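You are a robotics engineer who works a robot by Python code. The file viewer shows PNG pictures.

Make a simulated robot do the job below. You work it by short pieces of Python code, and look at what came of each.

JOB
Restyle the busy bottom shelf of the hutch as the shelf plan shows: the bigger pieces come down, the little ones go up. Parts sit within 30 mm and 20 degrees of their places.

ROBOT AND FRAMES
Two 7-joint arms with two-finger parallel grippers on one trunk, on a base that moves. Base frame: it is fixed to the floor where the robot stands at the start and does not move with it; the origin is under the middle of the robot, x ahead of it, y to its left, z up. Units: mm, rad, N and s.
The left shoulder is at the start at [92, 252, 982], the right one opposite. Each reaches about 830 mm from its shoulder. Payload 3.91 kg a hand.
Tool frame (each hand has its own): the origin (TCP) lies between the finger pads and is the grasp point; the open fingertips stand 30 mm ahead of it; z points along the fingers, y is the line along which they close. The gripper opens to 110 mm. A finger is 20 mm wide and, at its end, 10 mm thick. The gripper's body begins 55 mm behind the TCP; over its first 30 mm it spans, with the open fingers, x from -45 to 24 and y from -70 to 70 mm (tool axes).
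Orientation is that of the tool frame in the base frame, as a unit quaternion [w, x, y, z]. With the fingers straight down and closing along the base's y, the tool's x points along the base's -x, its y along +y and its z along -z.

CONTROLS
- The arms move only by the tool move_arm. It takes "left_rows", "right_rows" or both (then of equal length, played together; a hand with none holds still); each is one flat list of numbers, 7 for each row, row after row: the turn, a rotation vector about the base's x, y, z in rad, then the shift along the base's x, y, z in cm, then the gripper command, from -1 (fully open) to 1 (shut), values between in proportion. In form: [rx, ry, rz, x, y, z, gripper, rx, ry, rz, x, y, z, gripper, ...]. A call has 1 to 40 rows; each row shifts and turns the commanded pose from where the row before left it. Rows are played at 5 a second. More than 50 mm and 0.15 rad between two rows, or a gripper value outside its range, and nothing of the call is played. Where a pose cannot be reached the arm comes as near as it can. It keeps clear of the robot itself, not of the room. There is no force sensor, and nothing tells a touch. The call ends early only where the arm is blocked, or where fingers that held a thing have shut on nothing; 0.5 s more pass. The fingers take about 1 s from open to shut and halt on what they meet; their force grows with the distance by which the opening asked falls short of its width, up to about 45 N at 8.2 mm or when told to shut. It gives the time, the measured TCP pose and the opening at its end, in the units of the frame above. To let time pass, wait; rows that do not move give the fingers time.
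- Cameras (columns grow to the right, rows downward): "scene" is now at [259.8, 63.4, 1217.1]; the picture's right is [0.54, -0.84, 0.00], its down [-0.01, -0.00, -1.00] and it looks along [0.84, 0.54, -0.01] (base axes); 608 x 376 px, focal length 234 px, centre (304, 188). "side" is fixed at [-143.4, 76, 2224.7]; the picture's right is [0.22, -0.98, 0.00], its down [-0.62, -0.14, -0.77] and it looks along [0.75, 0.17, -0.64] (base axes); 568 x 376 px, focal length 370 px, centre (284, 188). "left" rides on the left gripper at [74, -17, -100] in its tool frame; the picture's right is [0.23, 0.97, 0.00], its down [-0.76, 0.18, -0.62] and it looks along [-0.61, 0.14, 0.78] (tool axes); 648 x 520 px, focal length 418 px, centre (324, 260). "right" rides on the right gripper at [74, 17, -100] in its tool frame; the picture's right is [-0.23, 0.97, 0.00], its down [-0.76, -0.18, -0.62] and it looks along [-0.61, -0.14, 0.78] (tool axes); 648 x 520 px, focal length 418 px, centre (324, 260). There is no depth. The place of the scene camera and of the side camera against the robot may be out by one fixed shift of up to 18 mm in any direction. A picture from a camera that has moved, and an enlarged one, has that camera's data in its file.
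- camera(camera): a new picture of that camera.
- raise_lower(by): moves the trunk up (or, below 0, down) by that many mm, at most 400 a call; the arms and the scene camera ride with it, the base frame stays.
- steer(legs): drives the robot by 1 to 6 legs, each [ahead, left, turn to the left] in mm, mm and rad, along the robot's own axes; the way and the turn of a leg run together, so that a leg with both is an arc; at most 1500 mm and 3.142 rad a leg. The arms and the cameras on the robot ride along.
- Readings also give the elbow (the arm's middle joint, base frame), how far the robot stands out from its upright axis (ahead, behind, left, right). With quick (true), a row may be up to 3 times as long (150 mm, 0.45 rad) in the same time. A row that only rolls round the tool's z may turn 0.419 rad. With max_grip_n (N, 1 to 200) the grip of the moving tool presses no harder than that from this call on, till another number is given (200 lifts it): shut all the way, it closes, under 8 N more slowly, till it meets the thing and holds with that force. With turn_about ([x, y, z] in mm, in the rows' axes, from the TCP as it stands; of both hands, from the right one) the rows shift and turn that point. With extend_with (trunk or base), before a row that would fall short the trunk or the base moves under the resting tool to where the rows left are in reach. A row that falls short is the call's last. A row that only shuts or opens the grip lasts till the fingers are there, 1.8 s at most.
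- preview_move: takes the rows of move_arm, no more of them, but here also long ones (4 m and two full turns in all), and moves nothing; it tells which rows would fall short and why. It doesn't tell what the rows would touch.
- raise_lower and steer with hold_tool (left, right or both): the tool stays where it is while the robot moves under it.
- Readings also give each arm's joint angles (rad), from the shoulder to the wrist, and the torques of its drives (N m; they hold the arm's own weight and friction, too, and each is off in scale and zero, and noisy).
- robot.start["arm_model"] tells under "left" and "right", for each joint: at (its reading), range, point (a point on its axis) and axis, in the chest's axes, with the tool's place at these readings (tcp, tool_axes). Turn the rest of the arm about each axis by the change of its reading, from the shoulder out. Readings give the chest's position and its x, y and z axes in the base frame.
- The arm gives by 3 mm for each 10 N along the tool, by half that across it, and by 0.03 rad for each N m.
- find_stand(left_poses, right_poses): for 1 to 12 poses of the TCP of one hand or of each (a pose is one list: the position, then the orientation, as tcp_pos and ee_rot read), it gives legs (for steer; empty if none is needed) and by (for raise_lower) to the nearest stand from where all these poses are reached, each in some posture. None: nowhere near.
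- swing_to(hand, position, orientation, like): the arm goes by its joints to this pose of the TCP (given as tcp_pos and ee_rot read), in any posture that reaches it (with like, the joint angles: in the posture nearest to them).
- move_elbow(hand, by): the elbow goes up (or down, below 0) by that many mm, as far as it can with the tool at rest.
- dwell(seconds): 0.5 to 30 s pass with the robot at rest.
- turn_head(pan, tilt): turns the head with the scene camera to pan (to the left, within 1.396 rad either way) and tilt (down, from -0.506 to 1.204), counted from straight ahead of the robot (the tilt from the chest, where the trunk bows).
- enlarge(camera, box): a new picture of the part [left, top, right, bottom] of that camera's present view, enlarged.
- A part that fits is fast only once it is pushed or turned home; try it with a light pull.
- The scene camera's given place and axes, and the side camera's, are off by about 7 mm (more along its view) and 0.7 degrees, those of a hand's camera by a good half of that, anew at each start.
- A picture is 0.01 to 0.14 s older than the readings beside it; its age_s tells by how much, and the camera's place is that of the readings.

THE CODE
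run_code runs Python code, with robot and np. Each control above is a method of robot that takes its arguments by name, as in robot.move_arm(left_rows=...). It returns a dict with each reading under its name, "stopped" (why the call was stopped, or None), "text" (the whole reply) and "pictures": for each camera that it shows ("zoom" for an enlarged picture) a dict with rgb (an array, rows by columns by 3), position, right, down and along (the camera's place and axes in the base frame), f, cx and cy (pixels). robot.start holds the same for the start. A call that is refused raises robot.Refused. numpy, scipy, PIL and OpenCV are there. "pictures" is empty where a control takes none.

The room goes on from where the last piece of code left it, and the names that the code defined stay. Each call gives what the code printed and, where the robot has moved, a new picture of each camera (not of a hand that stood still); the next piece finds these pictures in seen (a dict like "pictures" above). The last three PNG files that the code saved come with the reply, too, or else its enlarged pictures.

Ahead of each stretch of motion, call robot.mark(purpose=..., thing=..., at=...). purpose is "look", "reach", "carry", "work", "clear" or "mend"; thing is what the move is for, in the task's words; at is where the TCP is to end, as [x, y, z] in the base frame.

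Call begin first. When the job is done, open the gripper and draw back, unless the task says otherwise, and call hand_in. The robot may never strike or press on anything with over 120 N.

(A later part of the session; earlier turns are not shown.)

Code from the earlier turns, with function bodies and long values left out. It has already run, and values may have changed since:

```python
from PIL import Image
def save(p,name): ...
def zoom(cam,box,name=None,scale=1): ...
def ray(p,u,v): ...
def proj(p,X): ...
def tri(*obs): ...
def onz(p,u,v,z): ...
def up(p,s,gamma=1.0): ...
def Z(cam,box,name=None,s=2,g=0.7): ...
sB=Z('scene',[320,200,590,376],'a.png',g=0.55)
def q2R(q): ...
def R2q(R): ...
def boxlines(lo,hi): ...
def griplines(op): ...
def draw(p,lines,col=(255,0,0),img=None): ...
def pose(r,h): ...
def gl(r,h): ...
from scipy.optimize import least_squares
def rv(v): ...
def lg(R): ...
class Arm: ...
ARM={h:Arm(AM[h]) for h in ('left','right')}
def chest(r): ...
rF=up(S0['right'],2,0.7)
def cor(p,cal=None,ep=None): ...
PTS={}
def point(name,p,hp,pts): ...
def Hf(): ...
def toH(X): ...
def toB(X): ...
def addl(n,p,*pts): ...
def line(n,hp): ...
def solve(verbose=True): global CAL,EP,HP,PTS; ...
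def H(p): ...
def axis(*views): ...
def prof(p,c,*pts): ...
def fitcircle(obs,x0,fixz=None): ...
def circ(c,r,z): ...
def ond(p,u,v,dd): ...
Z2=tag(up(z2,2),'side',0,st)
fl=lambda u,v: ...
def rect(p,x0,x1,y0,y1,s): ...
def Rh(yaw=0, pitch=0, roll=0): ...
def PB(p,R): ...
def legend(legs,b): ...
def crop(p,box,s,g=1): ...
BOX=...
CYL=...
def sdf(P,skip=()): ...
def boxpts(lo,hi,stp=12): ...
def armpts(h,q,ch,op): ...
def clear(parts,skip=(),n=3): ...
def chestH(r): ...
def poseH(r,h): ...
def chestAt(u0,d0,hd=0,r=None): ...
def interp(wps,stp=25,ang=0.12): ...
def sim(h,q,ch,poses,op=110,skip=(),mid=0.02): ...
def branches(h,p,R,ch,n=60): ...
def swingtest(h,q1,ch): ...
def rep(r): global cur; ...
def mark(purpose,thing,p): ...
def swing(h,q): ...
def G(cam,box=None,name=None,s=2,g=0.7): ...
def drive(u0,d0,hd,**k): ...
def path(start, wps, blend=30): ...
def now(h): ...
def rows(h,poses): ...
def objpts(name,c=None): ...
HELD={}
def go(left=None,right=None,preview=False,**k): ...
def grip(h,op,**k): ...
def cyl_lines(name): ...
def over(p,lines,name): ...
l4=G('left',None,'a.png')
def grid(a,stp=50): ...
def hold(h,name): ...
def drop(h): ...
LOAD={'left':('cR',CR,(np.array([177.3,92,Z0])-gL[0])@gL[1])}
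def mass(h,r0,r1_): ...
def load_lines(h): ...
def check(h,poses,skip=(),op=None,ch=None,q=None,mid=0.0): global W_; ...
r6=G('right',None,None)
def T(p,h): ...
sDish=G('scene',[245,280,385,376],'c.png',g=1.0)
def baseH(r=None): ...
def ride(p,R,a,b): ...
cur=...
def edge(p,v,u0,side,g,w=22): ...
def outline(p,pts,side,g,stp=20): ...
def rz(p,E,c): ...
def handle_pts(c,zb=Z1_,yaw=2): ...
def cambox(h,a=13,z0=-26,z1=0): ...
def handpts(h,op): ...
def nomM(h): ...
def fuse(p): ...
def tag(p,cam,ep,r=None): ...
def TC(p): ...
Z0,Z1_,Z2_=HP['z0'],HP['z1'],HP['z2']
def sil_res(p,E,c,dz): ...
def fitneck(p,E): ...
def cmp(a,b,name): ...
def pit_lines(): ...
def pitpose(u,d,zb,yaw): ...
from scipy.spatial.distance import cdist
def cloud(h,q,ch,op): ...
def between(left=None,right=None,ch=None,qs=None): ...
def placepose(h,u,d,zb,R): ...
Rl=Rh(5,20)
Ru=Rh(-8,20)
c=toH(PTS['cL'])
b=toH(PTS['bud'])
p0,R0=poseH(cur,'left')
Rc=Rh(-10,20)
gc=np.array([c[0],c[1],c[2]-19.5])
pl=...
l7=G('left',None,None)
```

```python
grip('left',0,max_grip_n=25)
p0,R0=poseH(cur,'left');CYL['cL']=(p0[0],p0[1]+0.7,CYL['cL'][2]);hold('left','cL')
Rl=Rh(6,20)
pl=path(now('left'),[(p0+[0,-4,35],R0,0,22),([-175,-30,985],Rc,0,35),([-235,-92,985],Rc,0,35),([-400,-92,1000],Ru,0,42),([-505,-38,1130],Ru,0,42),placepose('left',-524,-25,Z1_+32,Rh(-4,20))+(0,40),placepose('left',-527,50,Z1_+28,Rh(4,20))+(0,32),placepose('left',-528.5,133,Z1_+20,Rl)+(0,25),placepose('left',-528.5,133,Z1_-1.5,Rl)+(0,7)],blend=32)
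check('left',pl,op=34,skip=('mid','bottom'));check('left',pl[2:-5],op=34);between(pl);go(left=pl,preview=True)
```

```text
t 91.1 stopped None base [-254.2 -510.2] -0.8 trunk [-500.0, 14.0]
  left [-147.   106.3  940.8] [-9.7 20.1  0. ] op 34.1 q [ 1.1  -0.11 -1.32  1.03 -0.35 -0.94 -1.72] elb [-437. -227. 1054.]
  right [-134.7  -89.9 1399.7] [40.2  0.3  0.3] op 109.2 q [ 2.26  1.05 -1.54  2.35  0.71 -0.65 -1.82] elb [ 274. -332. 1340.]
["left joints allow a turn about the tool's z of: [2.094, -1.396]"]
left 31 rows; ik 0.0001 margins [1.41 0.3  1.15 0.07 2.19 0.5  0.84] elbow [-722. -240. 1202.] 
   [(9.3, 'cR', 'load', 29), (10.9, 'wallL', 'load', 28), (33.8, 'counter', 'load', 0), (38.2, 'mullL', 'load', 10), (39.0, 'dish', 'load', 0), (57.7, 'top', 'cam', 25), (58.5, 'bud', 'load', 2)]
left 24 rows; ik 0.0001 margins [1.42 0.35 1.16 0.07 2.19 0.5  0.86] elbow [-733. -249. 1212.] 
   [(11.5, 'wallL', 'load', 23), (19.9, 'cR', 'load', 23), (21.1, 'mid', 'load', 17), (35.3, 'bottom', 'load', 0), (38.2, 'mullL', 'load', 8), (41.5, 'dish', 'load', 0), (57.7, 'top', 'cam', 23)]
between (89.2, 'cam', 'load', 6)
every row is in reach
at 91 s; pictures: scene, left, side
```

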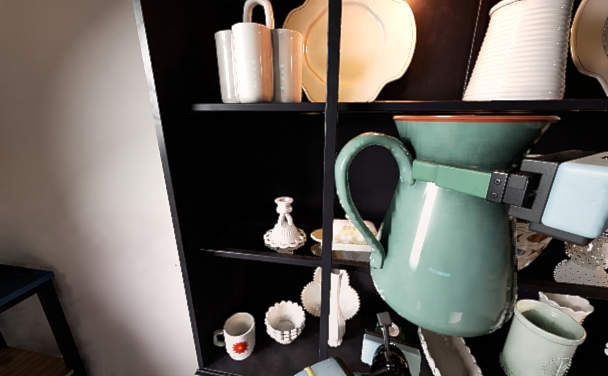

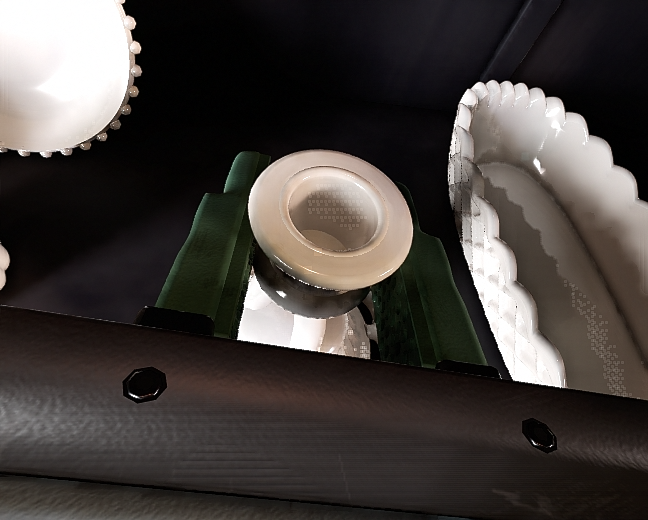

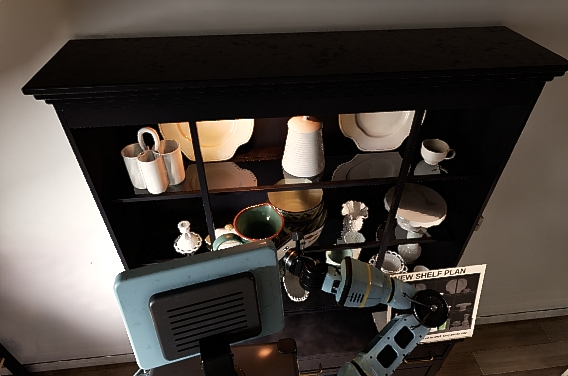

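```python
l7b=G('left',[400,50,648,400],None,g=1.3)
pl=path(now('left'),[(p0+[0,-4,35],R0,0,22),([-175,-30,985],Rc,0,35),([-235,-90,985],Rc,0,35),([-390,-88,990],Ru,0,42),([-500,-28,1100],Ru,0,42),placepose('left',-522,-25,Z1_+32,Rh(-4,20))+(0,40),placepose('left',-526,50,Z1_+28,Rh(4,20))+(0,32),placepose('left',-528.5,133,Z1_+20,Rl)+(0,25),placepose('left',-528.5,133,Z1_-1.5,Rl)+(0,7)],blend=32)
check('left',pl[2:-5],op=34);assert min(v[0] for v in W_.values())>8
mark('carry','left candlestick',pl[-1][0]);go(left=pl)
s12=G('scene',[195,195,315,270],'a.png',g=.7);save(l7b,'b.png')
s13=G('scene',[320,105,608,345],None,g=.7);over(s13,pit_lines(),'c.png')
```

```text
left 25 rows; ik 0.0001 margins [1.41 0.34 1.16 0.11 2.19 0.5  0.86] elbow [-732. -247. 1214.] 
   [(11.7, 'wallL', 'load', 24), (17.6, 'mid', 'load', 18), (19.2, 'cR', 'load', 24), (34.8, 'bottom', 'load', 0), (35.3, 'mullL', 'load', 8), (41.2, 'dish', 'load', 0), (50.6, 'mug', 'load', 13)]
t 97.8 stopped None base [-254.2 -510.2] -0.8 trunk [-500.0, 14.0]
  left [-527.9  132.9 1248.4] [ 5.8 19.8 -0.1] op 34.1 q [ 1.54  0.8  -1.08  1.77  0.46 -1.23 -2.12] elb [-725. -242. 1205.]
  right [-134.7  -89.9 1400. ] [40.2  0.3  0.3] op 109.2 q [ 2.26  1.05 -1.54  2.35  0.72 -0.65 -1.82] elb [ 274. -332. 1340.]
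["left joints allow a turn about the tool's z of: [1.745, -4.712]"]
at 98 s; pictures: scene, left, side, a.png, b.png, c.png
```

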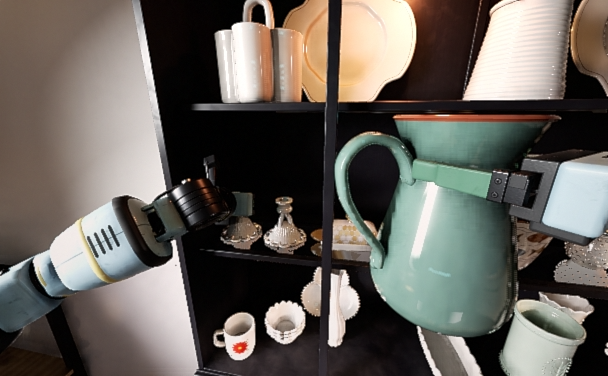

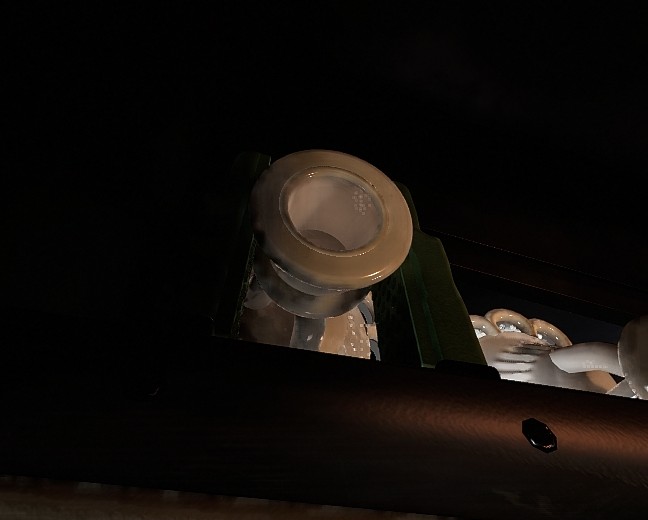

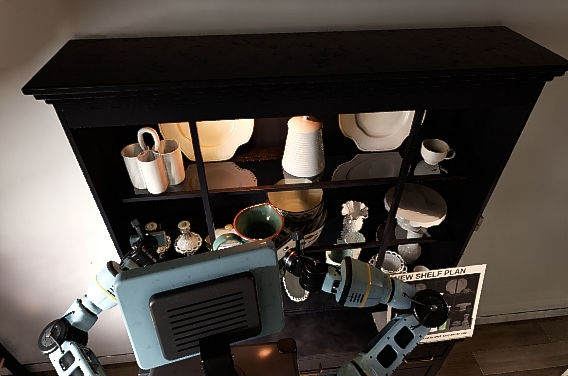

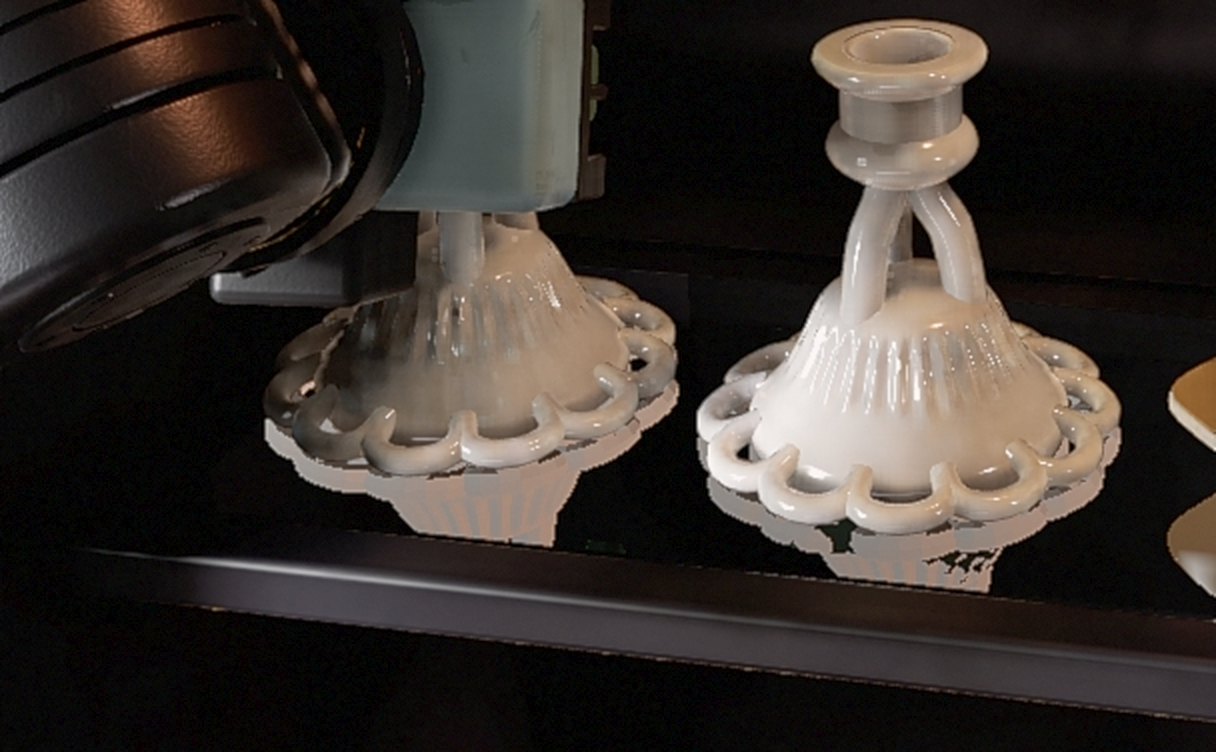

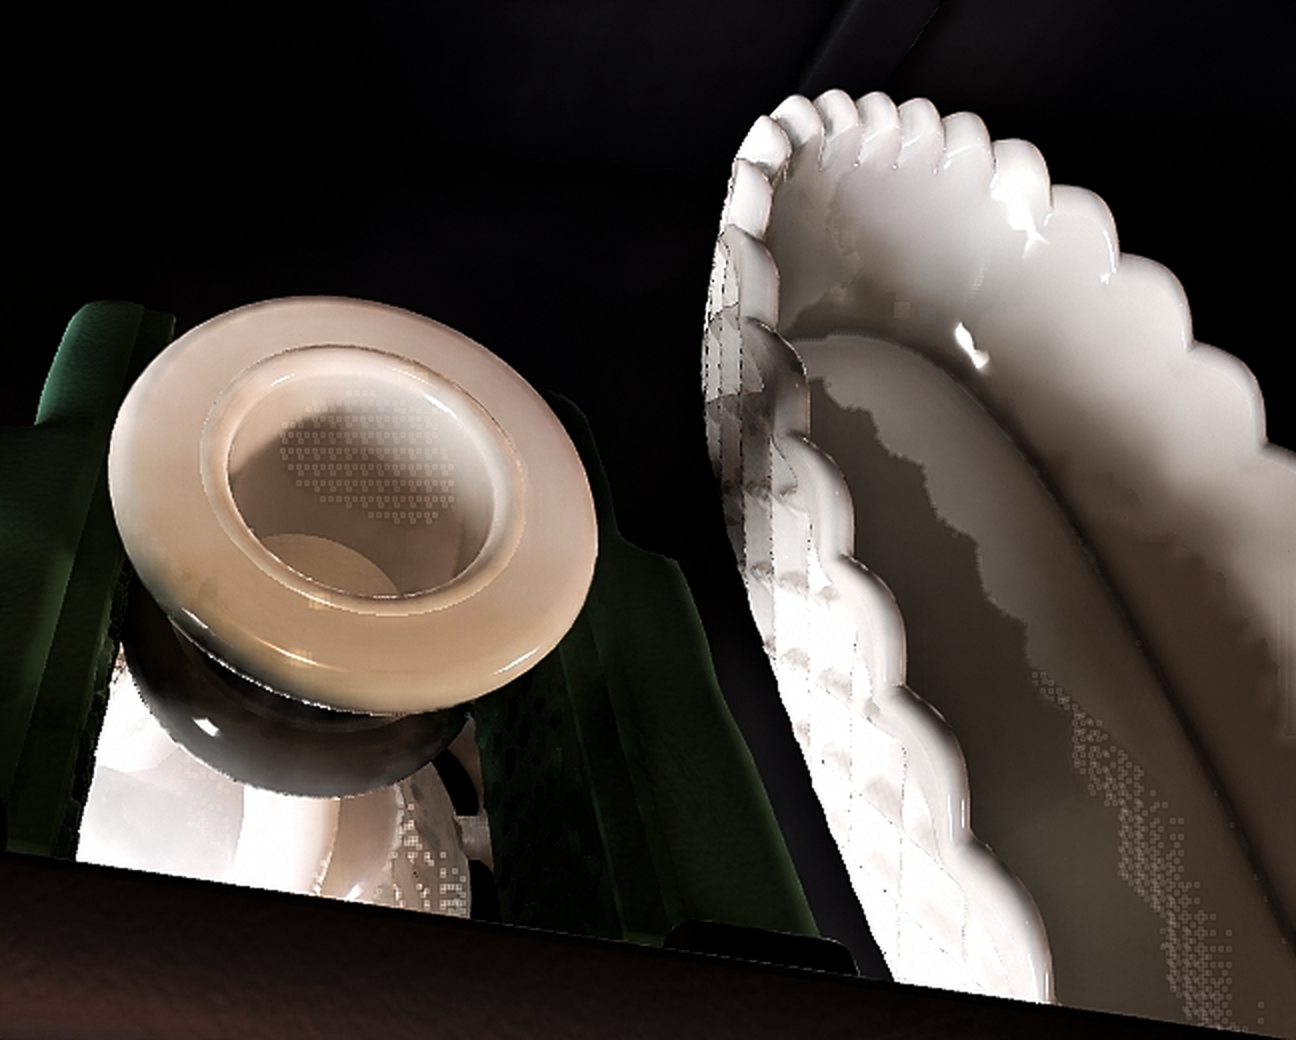

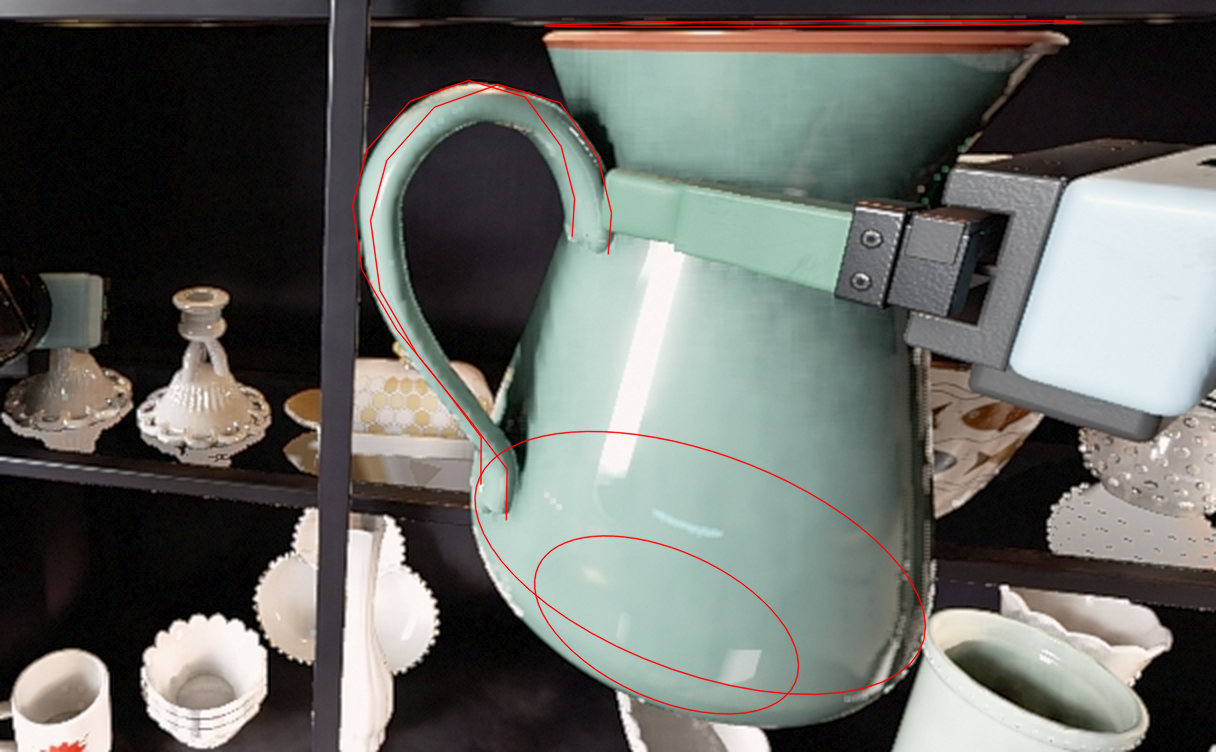

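```python
def fit_se(obs,x0,fixz=None):
    def f(x):
        cu,cd,yaw,a,b,nn=x[:6];z=x[6] if fixz is None else fixz;out=[]
        for p,pts in obs:
            Hp=H(p)
            for u,v in pts:
                X=(onz(Hp,u,v,z)-[cu,cd,0])@rv([0,0,np.radians(yaw)]);s=(abs(X[0]/a)**nn+abs(X[1]/b)**nn)**(1/nn)
                g=np.hypot(abs(X[0]/a/s)**(nn-1)/a,abs(X[1]/b/s)**(nn-1)/b);out.append((s-1)/g)
        return out
    s=least_squares(f,np.array(x0,float));return s.x.round(1),np.abs(s.fun).max().round(1)
top=[(sDish,[(462,87),(440,90),(485,88),(512,95),(540,114),(570,146),(595,188),(619,237),(640,285),(662,338),(679,392),(693,450),(702,512),(393,105),(370,123),(353,155),(345,200),(565,634),(598,628),(630,617),(530,631),(488,613)]),
(l7b,[(835,90),(877,92),(920,99),(970,113),(1025,141),(1085,190),(1155,262),(1228,357),(797,96),(765,117),(835,475),(885,600),(948,745),(1025,905)])]
print('teeth',fit_se(top,[0,138,3,52,120,3,901]))
flo=[(sDish,[(480,217),(430,222),(398,245),(387,300),(395,400),(415,500),(530,237),(570,290),(610,400),(640,500),(648,560)]),(l7b,[(850,335),(920,355),(1000,428),(1100,575),(1200,760),(1285,915)]),(r6,[(556,500),(562,600),(575,665),(822,440),(848,540),(856,620)])]
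print('floor',fit_se(flo,[0,138,3,35,100,3,865]))
inn=[(l7b,[(1048,210),(1116,281),(1187,370),(1258,470),(990,190),(940,172),(895,167),(855,168)])]
print('inner valleys',np.array([onz(H(l7b),u,v,893) for u,v in inn[0][1]]))
print('outer valleys right',np.array([onz(H(l7b),u,v,896) for u,v in [(1053,185),(1120,255),(1194,342),(1267,442)]]))
print('outer foot left',np.array([onz(H(l7b),u,v,Z0+3) for u,v in [(745,580),(790,720),(850,875),(893,975)]]))
for u,v in [(745,580),(790,720),(850,875),(893,975)]:print(np.array([onz(H(l7b),u,v,z) for z in(865,875,885,895)])[:,:2].round(1).tolist())
Image.fromarray(rect(Z2,52,130,-88,-58,18)).save('a.png');save(crop(sB,[110,480,340,660],5,2),'b.png')
```

```text
teeth (array([ -0.2, 138.9,   4.3,  50.8, 116.9,   2.8, 901.8]), np.float64(1.4))
floor (array([ -2. , 127.8,   3.1,  38.1,  94.8,   2.8, 866.7]), np.float64(1.5))
inner valleys [[ 32.303 237.901 893.   ]
 [ 40.092 218.184 893.   ]
 [ 45.571 194.739 893.   ]
 [ 49.075 170.421 893.   ]
 [ 19.611 242.028 893.   ]
 [  8.83  245.815 893.   ]
 [ -2.161 245.526 893.   ]
 [-12.341 243.522 893.   ]]
outer valleys right [[ 33.019 242.227 896.   ]
 [ 40.528 222.548 896.   ]
 [ 46.858 199.453 896.   ]
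 [ 50.577 174.818 896.   ]]
outer foot left [[-44.599 160.752 862.905]
 [-44.018 131.697 862.905]
 [-41.558 103.401 862.905]
 [-39.356  86.906 862.905]]
[[-46.1, 159.4], [-53.5, 152.7], [-60.8, 146.1], [-68.1, 139.4]]
[[-45.6, 130.7], [-52.9, 125.7], [-60.3, 120.7], [-67.6, 115.7]]
[[-43.1, 102.7], [-50.6, 99.3], [-58.1, 96.0], [-65.6, 92.6]]
[[-41.0, 86.4], [-48.6, 84.0], [-56.2, 81.6], [-63.8, 79.2]]
at 98 s; pictures: a.png, b.png
```

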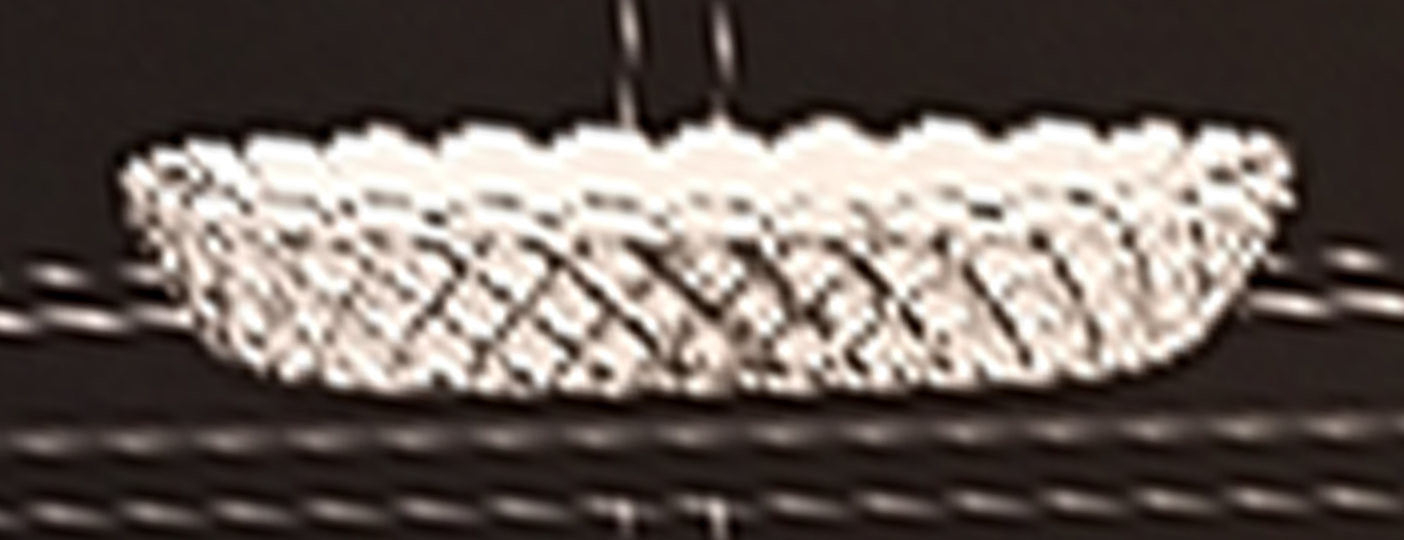

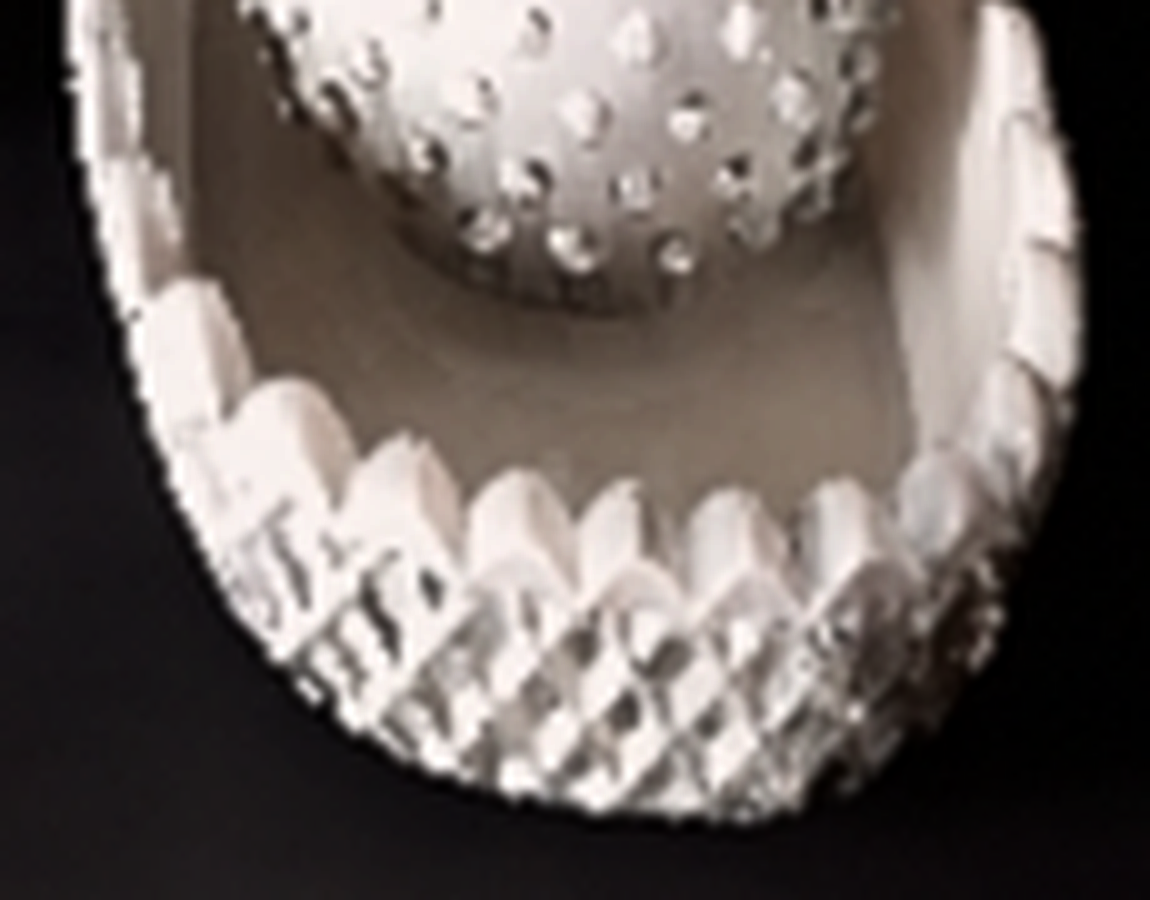

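```python
def dishpts():
    t=np.linspace(0,2*np.pi,49);e=2/2.8;x=np.sign(np.cos(t))*np.abs(np.cos(t))**e;y=np.sign(np.sin(t))*np.abs(np.sin(t))**e
    return [np.c_[x*53*s,y*121*s,np.full(49,z)] for s,z in((.78,0),(.89,12),(1,42))]
DP=np.vstack(dishpts());DC=np.array([-0.2,138,Z0]);DR=rv([0,0,np.radians(4)])
def dishgrasp(al=45,tl=12,depth=22):
    al,tl=np.radians([al,tl]);w=np.array([-np.sin(tl),0,-np.cos(tl)]);z=np.cos(al)*w+np.sin(al)*np.array([0,1,0]);y=np.array([np.cos(tl),0,-np.sin(tl)]);R=np.array([np.cross(y,z),y,z]).T
    return np.array([52,11,42])+depth*w-30*z,R
gd,Rd=dishgrasp()
def dishpose(u,d,zb,yaw):
    Q=rv([0,0,np.radians(yaw)]);return np.array([u,d,zb])+Q@gd,Q@Rd
def chestUp(s,dz=14):
    t,R=chestAt(*s);return t+[0,0,dz],R
SB=(0,-497,-6);SD=(-20,-497,-32)
chB=chestUp(SB,0);chD=chestUp(SD)
pg,Rg=dishpose(*DC,4);print(pg,Rg)
Hsave=HELD.pop('left')
pe,Re=ride([-60,-70,1030],Rh(-10,30),SB,baseH());print(pe)
p0,R0=poseH(cur,'left')
P1=path((p0,R0,66),[(p0-65*R0[:,2],R0,66,25),([-510,-20,1265],Ru,60,40),([-430,-55,1040],Rh(-8,25),40,45),(pe,Re,30,45)],blend=35)
q=check('left',P1)
P2=path((np.array([-60,-70,1030]),Rh(-10,30),30),[(pg-110*Rg[:,2]+[-10,0,0],Rg,30,40),(pg,Rg,30,20)])
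q=check('left',P2,ch=chB,q=q,skip=('dish',));print(q)
HELD['left']=(DP-gd)@Rd
P3=path((pg,Rg,0),[dishpose(0,135,Z0+30,4)+(0,20),dishpose(-40,20,Z0+60,-20)+(0,35),dishpose(-150,-90,Z0+150,-60)+(0,35),dishpose(-215,-85,1300,-85)+(0,35),dishpose(-215,-85,1505,-90)+(0,35)],blend=40)
q=check('left',P3,ch=chB,q=q,skip=('dish',));print(q)
P4=path(P3[-1],[dishpose(-60,-20,1505,-90)+(0,35),dishpose(1,133,1495,-90)+(0,35),dishpose(1,133,1478,-90)+(0,10)])
q=ARM['left'].ik(*P3[-1][:2],chD,q)[0];print(q);q=check('left',P4,ch=chD,q=q,skip=('dish','jar'));print(q)
HELD['left']=Hsave
print('furniture right',onz(H(rF),57,590,0),onz(H(rF),0,665,0))
```

```text
[ 52.223 131.428 901.135] [[ 0.097  0.976 -0.196]
 [ 0.716  0.068  0.695]
 [ 0.692 -0.208 -0.692]]
[-352.658  -90.342 1030.   ]
left 16 rows; ik 0.0001 margins [1.41 1.01 1.22 0.09 2.21 0.34 0.89] elbow [-669. -263. 1065.] 
   [(14.9, 'wallL', 'body', 0), (44.0, 'cR', 'finger', 0), (45.8, 'mid', 'finger', 8), (62.8, 'mullL', 'finger', 14), (70.5, 'top', 'cam', 2), (86.9, 'caddy', 'cam', 2), (103.2, 'back', 'finger', 0)]
left 14 rows; ik 0.0001 margins [1.74 0.3  1.22 0.19 2.69 0.26 1.05] elbow [-158. -177. 1087.] 
   [(8.4, 'bottom', 'finger', 13), (11.0, 'crock', 'body', 13), (25.2, 'mid', 'cam', 6), (34.8, 'counter', 'finger', 13), (67.4, 'bowls', 'cam', 7), (103.9, 'back', 'finger', 13), (103.9, 'mullL', 'elbow', 4)]
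[ 1.225 -0.101 -1.309  0.863  0.159 -1.296 -1.957]
left 30 rows; ik 0.2649 margins [0.   0.31 0.   0.   0.81 0.   0.  ] elbow [-410. -181. 1350.] 
   [(6.9, 'back', 'load', 0), (7.4, 'bottom', 'load', 0), (11.2, 'crock', 'body', 0), (33.8, 'counter', 'load', 0), (37.2, 'mullL', 'load', 29), (42.3, 'mid', 'wrist', 2), (76.0, 'bowls', 'cam', 3)]
[ 2.036  0.627 -0.301  1.662  2.057 -2.007 -3.002]
[ 2.488  1.174 -0.741  1.743  2.301 -2.007 -3.002]
left 15 rows; ik 0.4685 margins [0.5  1.04 1.84 0.77 0.58 0.   0.  ] elbow [-309.  -38. 1344.] 
   [(-41.6, 'mullL', 'fore2', 14), (-9.8, 'top', 'fore', 14), (50.4, 'plateL', 'load', 13), (55.1, 'plateR', 'load', 13), (56.3, 'valance', 'wrist', 8), (66.8, 'caddy', 'fore2', 4), (74.2, 'butter', 'elbow', 12)]
[ 2.018  0.844 -0.705  1.52   1.773 -1.782 -3.002]
furniture right [1556.42   -80.997    0.   ] [1835.753  -18.182    0.   ]
at 98 s; pictures: none, as the robot has not moved
```

```python
def swivels(h,p,R,ch,seeds):
    out=[]
    for q0 in seeds:
        q,e=ARM[h].ik(p,R,ch,q0,it=80)
        if e>1e-3:continue
        for sg in(1,-1):
            qq=q.copy();prev=None
            for k in range(25):
                t,Rc,P,A=ARM[h].fk(qq,ch);J=np.vstack([np.cross(A,t-P).T/300,A.T]);nv=np.linalg.svd(J)[2][-1]
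                nv=nv*sg if prev is None else nv*np.sign(nv@prev);prev=nv
                out.append(qq);qn=qq+0.18*nv
                if ARM[h].margin(qn).min()<0:break
                qq,e=ARM[h].ik(p,R,ch,qn)
                if e>1e-3:break
        break
    return out
def best(h,p,R,ch,seeds,skip):
    b=(-999,)
    for q in swivels(h,p,R,ch,seeds):
        m=ARM[h].margin(q);m[3]=min(m[3],q[3]-.45)
        c=min((v[0],k,v[1]) for k,v in clear({k:v for k,v in armpts(h,q,ch,5).items() if k!='finger'},skip).items())
        s=min(m.min()*100,c[0])
        if s>b[0]:b=(round(float(s),1),q.round(2),c,ARM[h].fk(q,ch)[2][3].round())
    return b
res=[]
for al in(25,35,45):
    gd,Rd=dishgrasp(al);p,R=dishpose(1,130,1490,-88)
    for flip in(0,1):
        R2=R@rv([0,0,np.pi*flip])
        for s in[(u,-495,hd) for u in(-20,60,140,220) for hd in(-20,-35,-50)]:
            b=best('left',p,R2,chestUp(s),[np.array([2.4,.6,-1.5,1.2,1.,-1.7,-2.5+np.pi*flip]),np.array([2.7,.6,-2,1.2,.8,-1.7,-2.2+np.pi*flip])],('dish','jar'))
            if b[0]>0:res.append((b[0],al,flip,s,b[1:]))
res.sort(key=lambda x:-x[0])
for x in res[:25]:print(x)
```

```text
(35.5, 45, 1, (140, -495, -20), (array([ 2.6 ,  0.78, -1.69,  0.94,  2.33, -1.65, -0.84]), (35.5, 'valance', 'wrist'), array([-234., -159., 1451.])))
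(29.4, 45, 1, (60, -495, -20), (array([ 2.67,  0.64, -1.93,  0.95,  2.51, -1.48, -0.82]), (32.4, 'mullL', 'fore'), array([-275., -164., 1480.])))
(24.8, 45, 1, (220, -495, -20), (array([ 2.71,  0.85, -1.87,  0.84,  2.42, -1.76, -1.  ]), (33.2, 'valance', 'wrist'), array([-179., -178., 1453.])))
(24.0, 45, 1, (-20, -495, -20), (array([ 2.66,  0.45, -2.02,  0.87,  2.62, -1.38, -0.81]), (24.5, 'mullL', 'fore'), array([-298., -163., 1498.])))
(20.7, 45, 1, (140, -495, -35), (array([ 2.75,  1.11, -1.58,  1.21,  2.12, -1.8 , -0.6 ]), (24.3, 'top', 'fore'), array([-238.,  -96., 1406.])))
(17.9, 35, 1, (60, -495, -35), (array([ 2.78,  0.89, -1.76,  1.15,  2.13, -1.76, -0.55]), (17.9, 'valance', 'wrist'), array([-263.,  -97., 1456.])))
(16.3, 35, 1, (-20, -495, -20), (array([ 2.36,  0.3 , -1.07,  0.66,  1.69, -1.84, -0.66]), (16.3, 'valance', 'wrist'), array([-233., -124., 1456.])))
(15.7, 35, 1, (60, -495, -20), (array([ 2.44,  0.53, -1.33,  0.81,  1.95, -1.81, -0.7 ]), (15.7, 'valance', 'wrist'), array([-228., -131., 1458.])))
(14.3, 35, 1, (140, -495, -20), (array([ 2.53,  0.68, -1.48,  0.84,  2.07, -1.85, -0.8 ]), (14.3, 'valance', 'wrist'), array([-199., -146., 1458.])))
(13.7, 35, 1, (-20, -495, -35), (array([ 2.83,  0.7 , -2.01,  1.08,  2.3 , -1.57, -0.56]), (16.2, 'mullL', 'fore2'), array([-297., -111., 1493.])))
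(11.7, 35, 1, (220, -495, -20), (array([ 2.72,  0.75, -1.87,  0.76,  2.29, -1.86, -1.01]), (11.7, 'valance', 'wrist'), array([-153., -176., 1471.])))
(10.7, 35, 1, (140, -495, -35), (array([ 2.86,  1.01, -1.77,  1.13,  2.1 , -1.88, -0.64]), (16.6, 'valance', 'wrist'), array([-221., -107., 1439.])))
(6.6, 45, 1, (220, -495, -35), (array([ 2.89,  1.18, -1.68,  1.09,  2.11, -1.94, -0.73]), (30.9, 'top', 'fore'), array([-182., -112., 1400.])))
(3.0, 45, 1, (60, -495, -35), (array([ 2.92,  0.98, -1.99,  1.25,  2.31, -1.54, -0.6 ]), (3.0, 'mullL', 'fore'), array([-298., -111., 1448.])))
(1.9, 25, 1, (-20, -495, -35), (array([ 2.54,  0.61, -1.41,  0.93,  1.82, -1.95, -0.48]), (1.9, 'valance', 'wrist'), array([-239.,  -77., 1469.])))
(1.1, 25, 1, (60, -495, -35), (array([ 2.68,  0.79, -1.59,  1.04,  1.95, -1.96, -0.54]), (1.1, 'valance', 'wrist'), array([-225.,  -88., 1465.])))
at 98 s; pictures: none, as the robot has not moved
```

```python
FLIP=rv([0,0,np.pi]);res=[]
for al in(45,50,55):
    gd,Rd=dishgrasp(al);Rd=Rd@FLIP;p,R=dishpose(1,131,1490,-89)
    for s in[(u,-495,hd) for u in(0,60,120) for hd in(-8,-14,-20,-26)]:
        b=best('left',p,R,chestUp(s),[np.array([2.6,.7,-1.8,1.,2.4,-1.6,-.8])],('dish','jar'))
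        if b[0]>0:res.append((b[0],al,s,b[1:]))
res.sort(key=lambda x:-x[0])
for x in res[:14]:print(x)
gd,Rd=dishgrasp(50);Rd=Rd@FLIP;pg,Rg=dishpose(*DC,4)
Hsave=HELD.pop('left');SB=(20,-497,-4);chB=chestUp(SB,0)
q=ARM['left'].ik(pg-110*Rg[:,2],Rg,chB,[1.2,0,-1.3,1.2,0.1,-1.3,1.2])[0]
P2=path((pg-110*Rg[:,2],Rg,30),[(pg,Rg,30,20)]);q=check('left',P2,ch=chB,q=q,skip=('dish',));print(q)
HELD['left']=(DP-gd)@Rd;print('hand-dish',{k:cdist(v[0],HELD['left']).min().round(1) for k,v in handpts('left',30).items()})
P3=path((pg,Rg,0),[dishpose(0,135,Z0+30,4)+(0,20),dishpose(-40,20,Z0+60,-20)+(0,35),dishpose(-130,-80,Z0+150,-60)+(0,35),dishpose(-160,-70,1300,-80)+(0,35),dishpose(-190,-70,1505,-85)+(0,35)],blend=40)
q=check('left',P3,ch=chB,q=q,skip=('dish',));print(q)
HELD['left']=Hsave
```

```text
(37.3, 50, (120, -495, -14), (array([ 2.48,  0.64, -1.58,  0.82,  2.39, -1.6 , -0.91]), (39.1, 'mullL', 'fore'), array([-238., -168., 1449.])))
(35.7, 45, (120, -495, -20), (array([ 2.57,  0.75, -1.64,  0.93,  2.31, -1.65, -0.83]), (35.7, 'valance', 'wrist'), array([-242., -152., 1451.])))
(30.7, 45, (120, -495, -14), (array([ 2.6 ,  0.57, -1.88,  0.76,  2.55, -1.61, -0.99]), (33.3, 'valance', 'wrist'), array([-222., -184., 1476.])))
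(30.5, 45, (60, -495, -20), (array([ 2.66,  0.63, -1.9 ,  0.93,  2.5 , -1.5 , -0.84]), (30.5, 'mullL', 'fore'), array([-273., -161., 1478.])))
(29.8, 45, (60, -495, -14), (array([ 2.53,  0.47, -1.74,  0.75,  2.45, -1.56, -0.9 ]), (34.6, 'valance', 'wrist'), array([-249., -171., 1474.])))
(29.7, 50, (120, -495, -20), (array([ 2.67,  0.79, -1.88,  0.99,  2.53, -1.52, -0.9 ]), (30.9, 'mullL', 'fore'), array([-259., -167., 1457.])))
(28.3, 45, (120, -495, -26), (array([ 2.65,  0.9 , -1.67,  1.06,  2.27, -1.66, -0.74]), (28.3, 'mullL', 'fore'), array([-253., -133., 1439.])))
(28.1, 55, (120, -495, -14), (array([ 2.23,  0.64, -1.02,  0.88,  2.05, -1.68, -0.8 ]), (28.1, 'mullL', 'fore'), array([-235., -139., 1403.])))
(27.3, 50, (60, -495, -14), (array([ 2.51,  0.54, -1.71,  0.83,  2.49, -1.49, -0.89]), (27.3, 'mullL', 'fore'), array([-268., -168., 1464.])))
(24.6, 50, (0, -495, -14), (array([ 2.16,  0.29, -0.7 ,  0.77,  1.61, -1.75, -0.69]), (24.6, 'top', 'fore'), array([-247., -120., 1409.])))
(23.9, 45, (0, -495, -20), (array([ 2.67,  0.5 , -2.02,  0.88,  2.62, -1.41, -0.84]), (25.2, 'mullL', 'fore'), array([-291., -163., 1495.])))
(23.1, 55, (60, -495, -8), (array([ 2.43,  0.4 , -1.65,  0.68,  2.57, -1.48, -0.99]), (28.7, 'top', 'cam'), array([-255., -182., 1456.])))
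(21.9, 55, (120, -495, -8), (array([ 2.27,  0.47, -1.13,  0.67,  2.14, -1.67, -0.93]), (28.7, 'top', 'cam'), array([-216., -167., 1425.])))
(21.7, 45, (0, -495, -14), (array([ 2.51,  0.34, -1.73,  0.67,  2.46, -1.52, -0.86]), (35.1, 'valance', 'wrist'), array([-265., -166., 1478.])))
left 8 rows; ik 0.0 margins [1.78 0.34 1.23 0.91 2.8  0.36 1.76] elbow [-162. -186. 1075.] 
   [(7.8, 'bottom', 'finger', 7), (12.9, 'crock', 'body', 7), (34.2, 'counter', 'finger', 7), (74.2, 'mid', 'wrist', 4), (104.5, 'back', 'finger', 7), (122.7, 'bowls', 'wrist', 6), (137.2, 'tall', 'body', 7)]
[ 1.19  -0.061 -1.336  0.947  0.062 -1.272  1.224]
hand-dish {'finger': np.float64(14.3), 'body': np.float64(15.8), 'flange': np.float64(42.8), 'cam': np.float64(38.2)}
left 30 rows; ik 0.0208 margins [0.84 0.35 1.17 0.   0.83 0.07 1.79] elbow [-412. -211. 1368.] 
   [(6.9, 'back', 'load', 0), (7.3, 'bottom', 'load', 0), (13.1, 'crock', 'body', 0), (33.7, 'counter', 'load', 0), (35.0, 'mullL', 'load', 29), (45.7, 'bowls', 'load', 20), (46.3, 'mid', 'load', 16)]
[ 2.126  0.681 -0.535  1.406  2.019 -1.938 -0.282]
at 98 s; pictures: none, as the robot has not moved
```

```python
Hl=HELD.pop('left');Hr=HELD['right'];BD=BOX.pop('dish')
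CYL['jar']=(17.5,155,[(z-CYL['jar'][2][0][0]+Z2_,r_) for z,r_ in CYL['jar'][2]])
for SB in[(0,-497,-5),(20,-497,-3)]:
    print('=====',SB);chB=chestUp(SB,0);chU=chestUp(SB)
    q=ARM['left'].ik(pg,Rg,chB,[1.2,0,-1.3,1.2,0.1,-1.3,1.2])[0];print(q)
    HELD['left']=(DP-gd)@Rd
    P3=path((pg,Rg,0),[dishpose(-3,132,Z0+30,4)+(0,20),dishpose(-50,65,Z0+50,-35)+(0,35),dishpose(-100,-25,Z0+110,-76)+(0,35),dishpose(-130,-55,1130,-84)+(0,40),dishpose(-170,-55,1400,-80)+(0,40),dishpose(-205,-75,1505,-76)+(0,35)],blend=40)
    qL=check('left',P3,ch=chB,q=q);print(qL)
    HELD['right']=Hr
    s0_=ride(*poseH(cur,'right'),baseH(),SB)+(0,);print(s0_[0])
    Q1=path(s0_,[pitpose(20,-80,1150,36)+(0,35),pitpose(-50,-70,Z0+28,32)+(0,35),pitpose(-95,60,Z0+22,30)+(0,30),pitpose(-124,128,Z0+12,29)+(0,20),pitpose(-124,128,Z0,29)+(0,6)],blend=35)
    q=check('right',Q1,ch=chB,op=109,skip=('bottom','counter'));print(q)
    HELD.pop('right');Rj=Rh(22);gj=np.array([17.5,155,Z2_+136])-12*Rj[:,2]
    Q2=path(Q1[-1],[(Q1[-1][0]-150*Q1[-1][1][:,2],Q1[-1][1],110,35),([20,-45,1250],Rj,110,45),(gj-150*Rj[:,2],Rj,110,45),(gj,Rj,110,30)])
    q=check('right',Q2,ch=chU,q=q,op=110);print(q)
    HELD['right']=(objpts('jar')-gj)@Rj;Rj2=Rh(0);tj=np.array([41,130,Z0+136])-12*Rj2[:,2]
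    Q3=path(Q2[-1],[(gj+[0,0,15],Rj,0,20),([40,-75,1630],Rj,0,35),([30,-85,1020],Rh(8),0,40),(tj+[0,0,12],Rj2,0,30),(tj,Rj2,0,10)])
    q=check('right',Q3,ch=chU,q=q,op=105,skip=('jar','bottom','counter'));print(q)
HELD['left']=Hl;HELD['right']=Hr;BOX['dish']=BD
```

```text
===== (0, -497, -5)
[ 1.196 -0.107 -1.33   0.883  0.054 -1.267  1.233]
left 33 rows; ik 0.0001 margins [0.44 0.31 0.89 0.21 0.59 0.42 1.78] elbow [-484. -286. 1410.] 
   [(7.0, 'bottom', 'load', 0), (7.6, 'back', 'load', 0), (13.9, 'crock', 'body', 0), (33.4, 'counter', 'load', 0), (34.2, 'bowls', 'load', 23), (37.9, 'mullL', 'load', 27), (38.4, 'mid', 'load', 19)]
[ 2.524  0.922 -1.213  1.52   2.27  -1.592 -0.296]
[ 149.958  -86.65  1400.   ]
right 25 rows; ik 0.0 margins [0.72 0.38 0.69 0.1  2.17 0.75 1.2 ] elbow [ 242. -183. 1149.] 
   [(-12.8, 'card4', 'elbow', 18), (5.5, 'bud', 'load', 23), (5.5, 'mid', 'cam', 22), (11.6, 'card3', 'fore2', 14), (27.3, 'bowls', 'load', 8), (33.3, 'clover', 'load', 23), (34.7, 'butter', 'load', 17)]
[ 1.48  -0.023 -1.797  1.221 -0.516 -0.76  -1.136]
right 26 rows; ik 0.0001 margins [0.59 0.39 0.7  0.24 1.76 0.67 0.49] elbow [ 267. -224. 1445.] 
   [(-6.3, 'card4', 'elbow', 2), (1.0, 'jar', 'finger', 24), (2.9, 'card3', 'fore2', 4), (6.9, 'top', 'finger', 15), (16.6, 'mid', 'cam', 0), (33.2, 'bowls', 'finger', 11), (34.7, 'valance', 'cam', 22)]
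[ 2.319  0.061 -1.335  0.844  1.099 -0.706 -2.513]
right 33 rows; ik 0.0001 margins [0.46 0.44 0.35 0.13 1.73 0.17 0.45] elbow [ 269. -181. 1173.] 
   [(-12.5, 'card4', 'elbow', 29), (7.4, 'top', 'load', 0), (11.3, 'crock', 'load', 31), (19.4, 'valance', 'cam', 2), (25.8, 'bowls', 'load', 12), (26.7, 'card3', 'fore2', 24), (38.0, 'back', 'load', 0)]
[ 1.539  0.046 -2.136  1.288 -0.264 -1.305 -0.938]
===== (20, -497, -3)
[ 1.193 -0.089 -1.337  0.916  0.059 -1.254  1.216]
left 33 rows; ik 0.0001 margins [0.43 0.33 0.84 0.24 0.56 0.41 1.79] elbow [-472. -304. 1410.] 
   [(7.0, 'bottom', 'load', 0), (7.6, 'back', 'load', 0), (13.9, 'crock', 'body', 0), (33.4, 'counter', 'load', 0), (34.2, 'bowls', 'load', 23), (37.9, 'mullL', 'load', 27), (38.4, 'mid', 'load', 19)]
[ 2.533  0.924 -1.25   1.477  2.304 -1.599 -0.369]
[ 155.546  -81.667 1400.   ]
right 25 rows; ik 0.0 margins [0.72 0.36 0.65 0.11 2.17 0.68 1.2 ] elbow [ 244. -173. 1157.] 
   [(-25.6, 'card4', 'elbow', 18), (5.5, 'bud', 'load', 23), (5.5, 'mid', 'cam', 22), (16.0, 'card3', 'fore2', 14), (27.1, 'bowls', 'load', 8), (33.3, 'clover', 'load', 23), (34.7, 'butter', 'load', 17)]
[ 1.507 -0.046 -1.841  1.2   -0.478 -0.802 -1.109]
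right 26 rows; ik 0.0001 margins [0.58 0.36 0.66 0.25 1.82 0.61 0.54] elbow [ 277. -215. 1445.] 
   [(-18.9, 'card4', 'elbow', 3), (1.0, 'jar', 'finger', 24), (6.9, 'top', 'finger', 15), (7.8, 'card3', 'fore2', 5), (16.6, 'mid', 'cam', 0), (33.2, 'bowls', 'finger', 11), (34.7, 'valance', 'cam', 22)]
[ 2.322  0.06  -1.336  0.855  1.046 -0.734 -2.464]
right 33 rows; ik 0.0001 margins [0.46 0.42 0.33 0.15 1.79 0.12 0.5 ] elbow [ 270. -170. 1178.] 
   [(-20.9, 'card4', 'elbow', 24), (7.4, 'top', 'load', 0), (11.3, 'crock', 'load', 31), (19.4, 'valance', 'cam', 2), (25.8, 'bowls', 'load', 12), (30.6, 'card3', 'elbow', 32), (38.0, 'back', 'load', 0)]
[ 1.557  0.02  -2.17   1.281 -0.211 -1.343 -0.921]
at 98 s; pictures: none, as the robot has not moved
```

```python
Hl=HELD.pop('left');Hr=HELD['right'];BD=BOX.pop('dish')
for SB in[(-62,-495,-11),(-75,-495,-13)]:
    print('=====',SB);chB=chestUp(SB,0);chU=chestUp(SB)
    q=ARM['left'].ik(pg,Rg,chB,[1.2,0,-1.3,1.2,0.1,-1.3,1.2])[0];print(q)
    HELD['left']=(DP-gd)@Rd
    P3=path((pg,Rg,0),[dishpose(-3,132,Z0+30,4)+(0,20),dishpose(-50,65,Z0+50,-35)+(0,35),dishpose(-90,-25,Z0+110,-76)+(0,35),dishpose(-100,-45,1130,-84)+(0,40),dishpose(-190,-60,1400,-84)+(0,40),dishpose(-225,-75,1505,-80)+(0,35)],blend=40)
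    qL=check('left',P3,ch=chB,q=q);print(qL)
    HELD['right']=Hr
    s0_=ride(*poseH(cur,'right'),baseH(),SB)+(0,);print(s0_[0])
    Q1=path(s0_,[pitpose(0,-80,1150,36)+(0,35),pitpose(-70,-70,Z0+28,30)+(0,35),pitpose(-100,60,Z0+22,30)+(0,30),pitpose(-122,126,Z0+9,30)+(0,20),pitpose(-122,126,Z0,30)+(0,6)],blend=35)
    q=check('right',Q1,ch=chB,op=109,skip=('bottom','counter'));print(q)
    HELD.pop('right');Rj=Rh(12);gj=np.array([17.5,155,Z2_+136])-12*Rj[:,2]
    Q2=path(Q1[-1],[(Q1[-1][0]-150*Q1[-1][1][:,2],Q1[-1][1],110,35),([10,-45,1250],Rj,110,45),([30,-30,1600],Rj,110,45),(gj-100*Rj[:,2],Rj,110,45),(gj,Rj,110,30)])
    q=check('right',Q2,ch=chU,q=q,op=110);print(q)
    HELD['right']=(objpts('jar')-gj)@Rj;Rj2=Rh(5);tj=np.array([41,130,Z0+136])-12*Rj2[:,2]
    Q3=path(Q2[-1],[(gj+[0,0,15],Rj,0,20),([40,-80,1630],Rj,0,35),([30,-85,1020],Rh(12),0,40),(tj+[0,0,12],Rj2,0,30),(tj,Rj2,0,10)])
    q=check('right',Q3,ch=chU,q=q,op=105,skip=('jar','bottom','counter'));print(q)
HELD['left']=Hl;HELD['right']=Hr;BOX['dish']=BD
```

```text
===== (-62, -495, -11)
[ 1.214 -0.181 -1.308  0.739  0.042 -1.281  1.283]
left 33 rows; ik 0.0001 margins [0.5  0.24 1.03 0.16 0.65 0.37 1.73] elbow [-522. -229. 1402.] 
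   [(7.0, 'bottom', 'load', 0), (7.6, 'back', 'load', 0), (14.0, 'crock', 'body', 0), (28.1, 'mullL', 'load', 27), (29.8, 'mid', 'load', 19), (31.3, 'bowls', 'load', 23), (33.4, 'counter', 'load', 0)]
[ 2.464  0.924 -1.068  1.589  2.213 -1.635 -0.175]
[ 130.03  -102.573 1400.   ]
right 24 rows; ik 0.0 margins [0.72 0.45 0.77 0.12 2.16 0.89 1.2 ] elbow [ 235. -217. 1131.] 
   [(7.6, 'mid', 'cam', 21), (10.3, 'bud', 'load', 22), (24.9, 'card3', 'fore2', 16), (28.0, 'bowls', 'load', 8), (28.6, 'card4', 'elbow', 19), (35.2, 'butter', 'load', 17), (35.5, 'clover', 'load', 22)]
[ 1.413  0.051 -1.69   1.281 -0.624 -0.607 -1.177]
right 26 rows; ik 0.0001 margins [0.71 0.39 0.8  0.25 2.   0.58 0.5 ] elbow [ 211. -240. 1430.] 
   [(1.0, 'jar', 'finger', 24), (16.7, 'mid', 'cam', 0), (19.6, 'card3', 'fore2', 3), (34.3, 'card4', 'fore2', 3), (34.7, 'valance', 'cam', 22), (37.7, 'top', 'finger', 15), (41.5, 'bowls', 'finger', 11)]
[ 2.255 -0.013 -1.149  0.805  0.865 -0.818 -2.503]
right 33 rows; ik 0.0001 margins [0.62 0.37 0.62 0.09 1.97 0.5  0.47] elbow [ 284. -236. 1127.] 
   [(6.8, 'card3', 'fore2', 30), (7.5, 'top', 'load', 0), (11.8, 'crock', 'load', 31), (19.4, 'valance', 'cam', 2), (23.5, 'card4', 'fore2', 30), (29.4, 'bowls', 'load', 13), (38.0, 'back', 'load', 0)]
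[ 1.366  0.205 -1.835  1.318 -0.59  -1.012 -1.08 ]
===== (-75, -495, -13)
[ 1.217 -0.178 -1.3    0.725  0.04  -1.293  1.296]
left 33 rows; ik 0.0001 margins [0.51 0.24 1.06 0.13 0.68 0.36 1.71] elbow [-526. -212. 1401.] 
   [(7.0, 'bottom', 'load', 0), (7.6, 'back', 'load', 0), (14.0, 'crock', 'body', 0), (28.1, 'mullL', 'load', 27), (29.8, 'mid', 'load', 19), (31.3, 'bowls', 'load', 23), (33.4, 'counter', 'load', 0)]
[ 2.457  0.923 -1.038  1.616  2.186 -1.645 -0.119]
[ 130.608 -109.514 1400.   ]
right 24 rows; ik 0.0 margins [0.72 0.45 0.81 0.14 2.16 0.95 1.19] elbow [ 228. -231. 1122.] 
   [(7.6, 'mid', 'cam', 21), (10.3, 'bud', 'load', 22), (27.9, 'bowls', 'load', 8), (31.6, 'card3', 'fore2', 16), (35.2, 'butter', 'load', 17), (35.5, 'clover', 'load', 22), (43.6, 'card4', 'fore2', 17)]
[ 1.38   0.044 -1.64   1.267 -0.651 -0.548 -1.207]
right 26 rows; ik 0.0001 margins [0.71 0.36 0.85 0.26 1.95 0.64 0.45] elbow [ 199. -249. 1431.] 
   [(1.0, 'jar', 'finger', 24), (16.7, 'mid', 'cam', 0), (29.3, 'card3', 'fore2', 3), (34.7, 'valance', 'cam', 22), (37.7, 'top', 'finger', 15), (41.5, 'bowls', 'finger', 11), (48.7, 'card4', 'fore2', 3)]
[ 2.257 -0.037 -1.141  0.762  0.909 -0.784 -2.553]
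right 33 rows; ik 0.0001 margins [0.63 0.34 0.67 0.1  1.93 0.57 0.41] elbow [ 277. -251. 1120.] 
   [(7.5, 'top', 'load', 0), (11.8, 'crock', 'load', 31), (17.1, 'card3', 'fore2', 30), (19.4, 'valance', 'cam', 2), (29.4, 'bowls', 'load', 13), (37.3, 'card4', 'fore2', 30), (38.0, 'back', 'load', 0)]
[ 1.339  0.199 -1.788  1.294 -0.631 -0.952 -1.094]
at 98 s; pictures: none, as the robot has not moved
```

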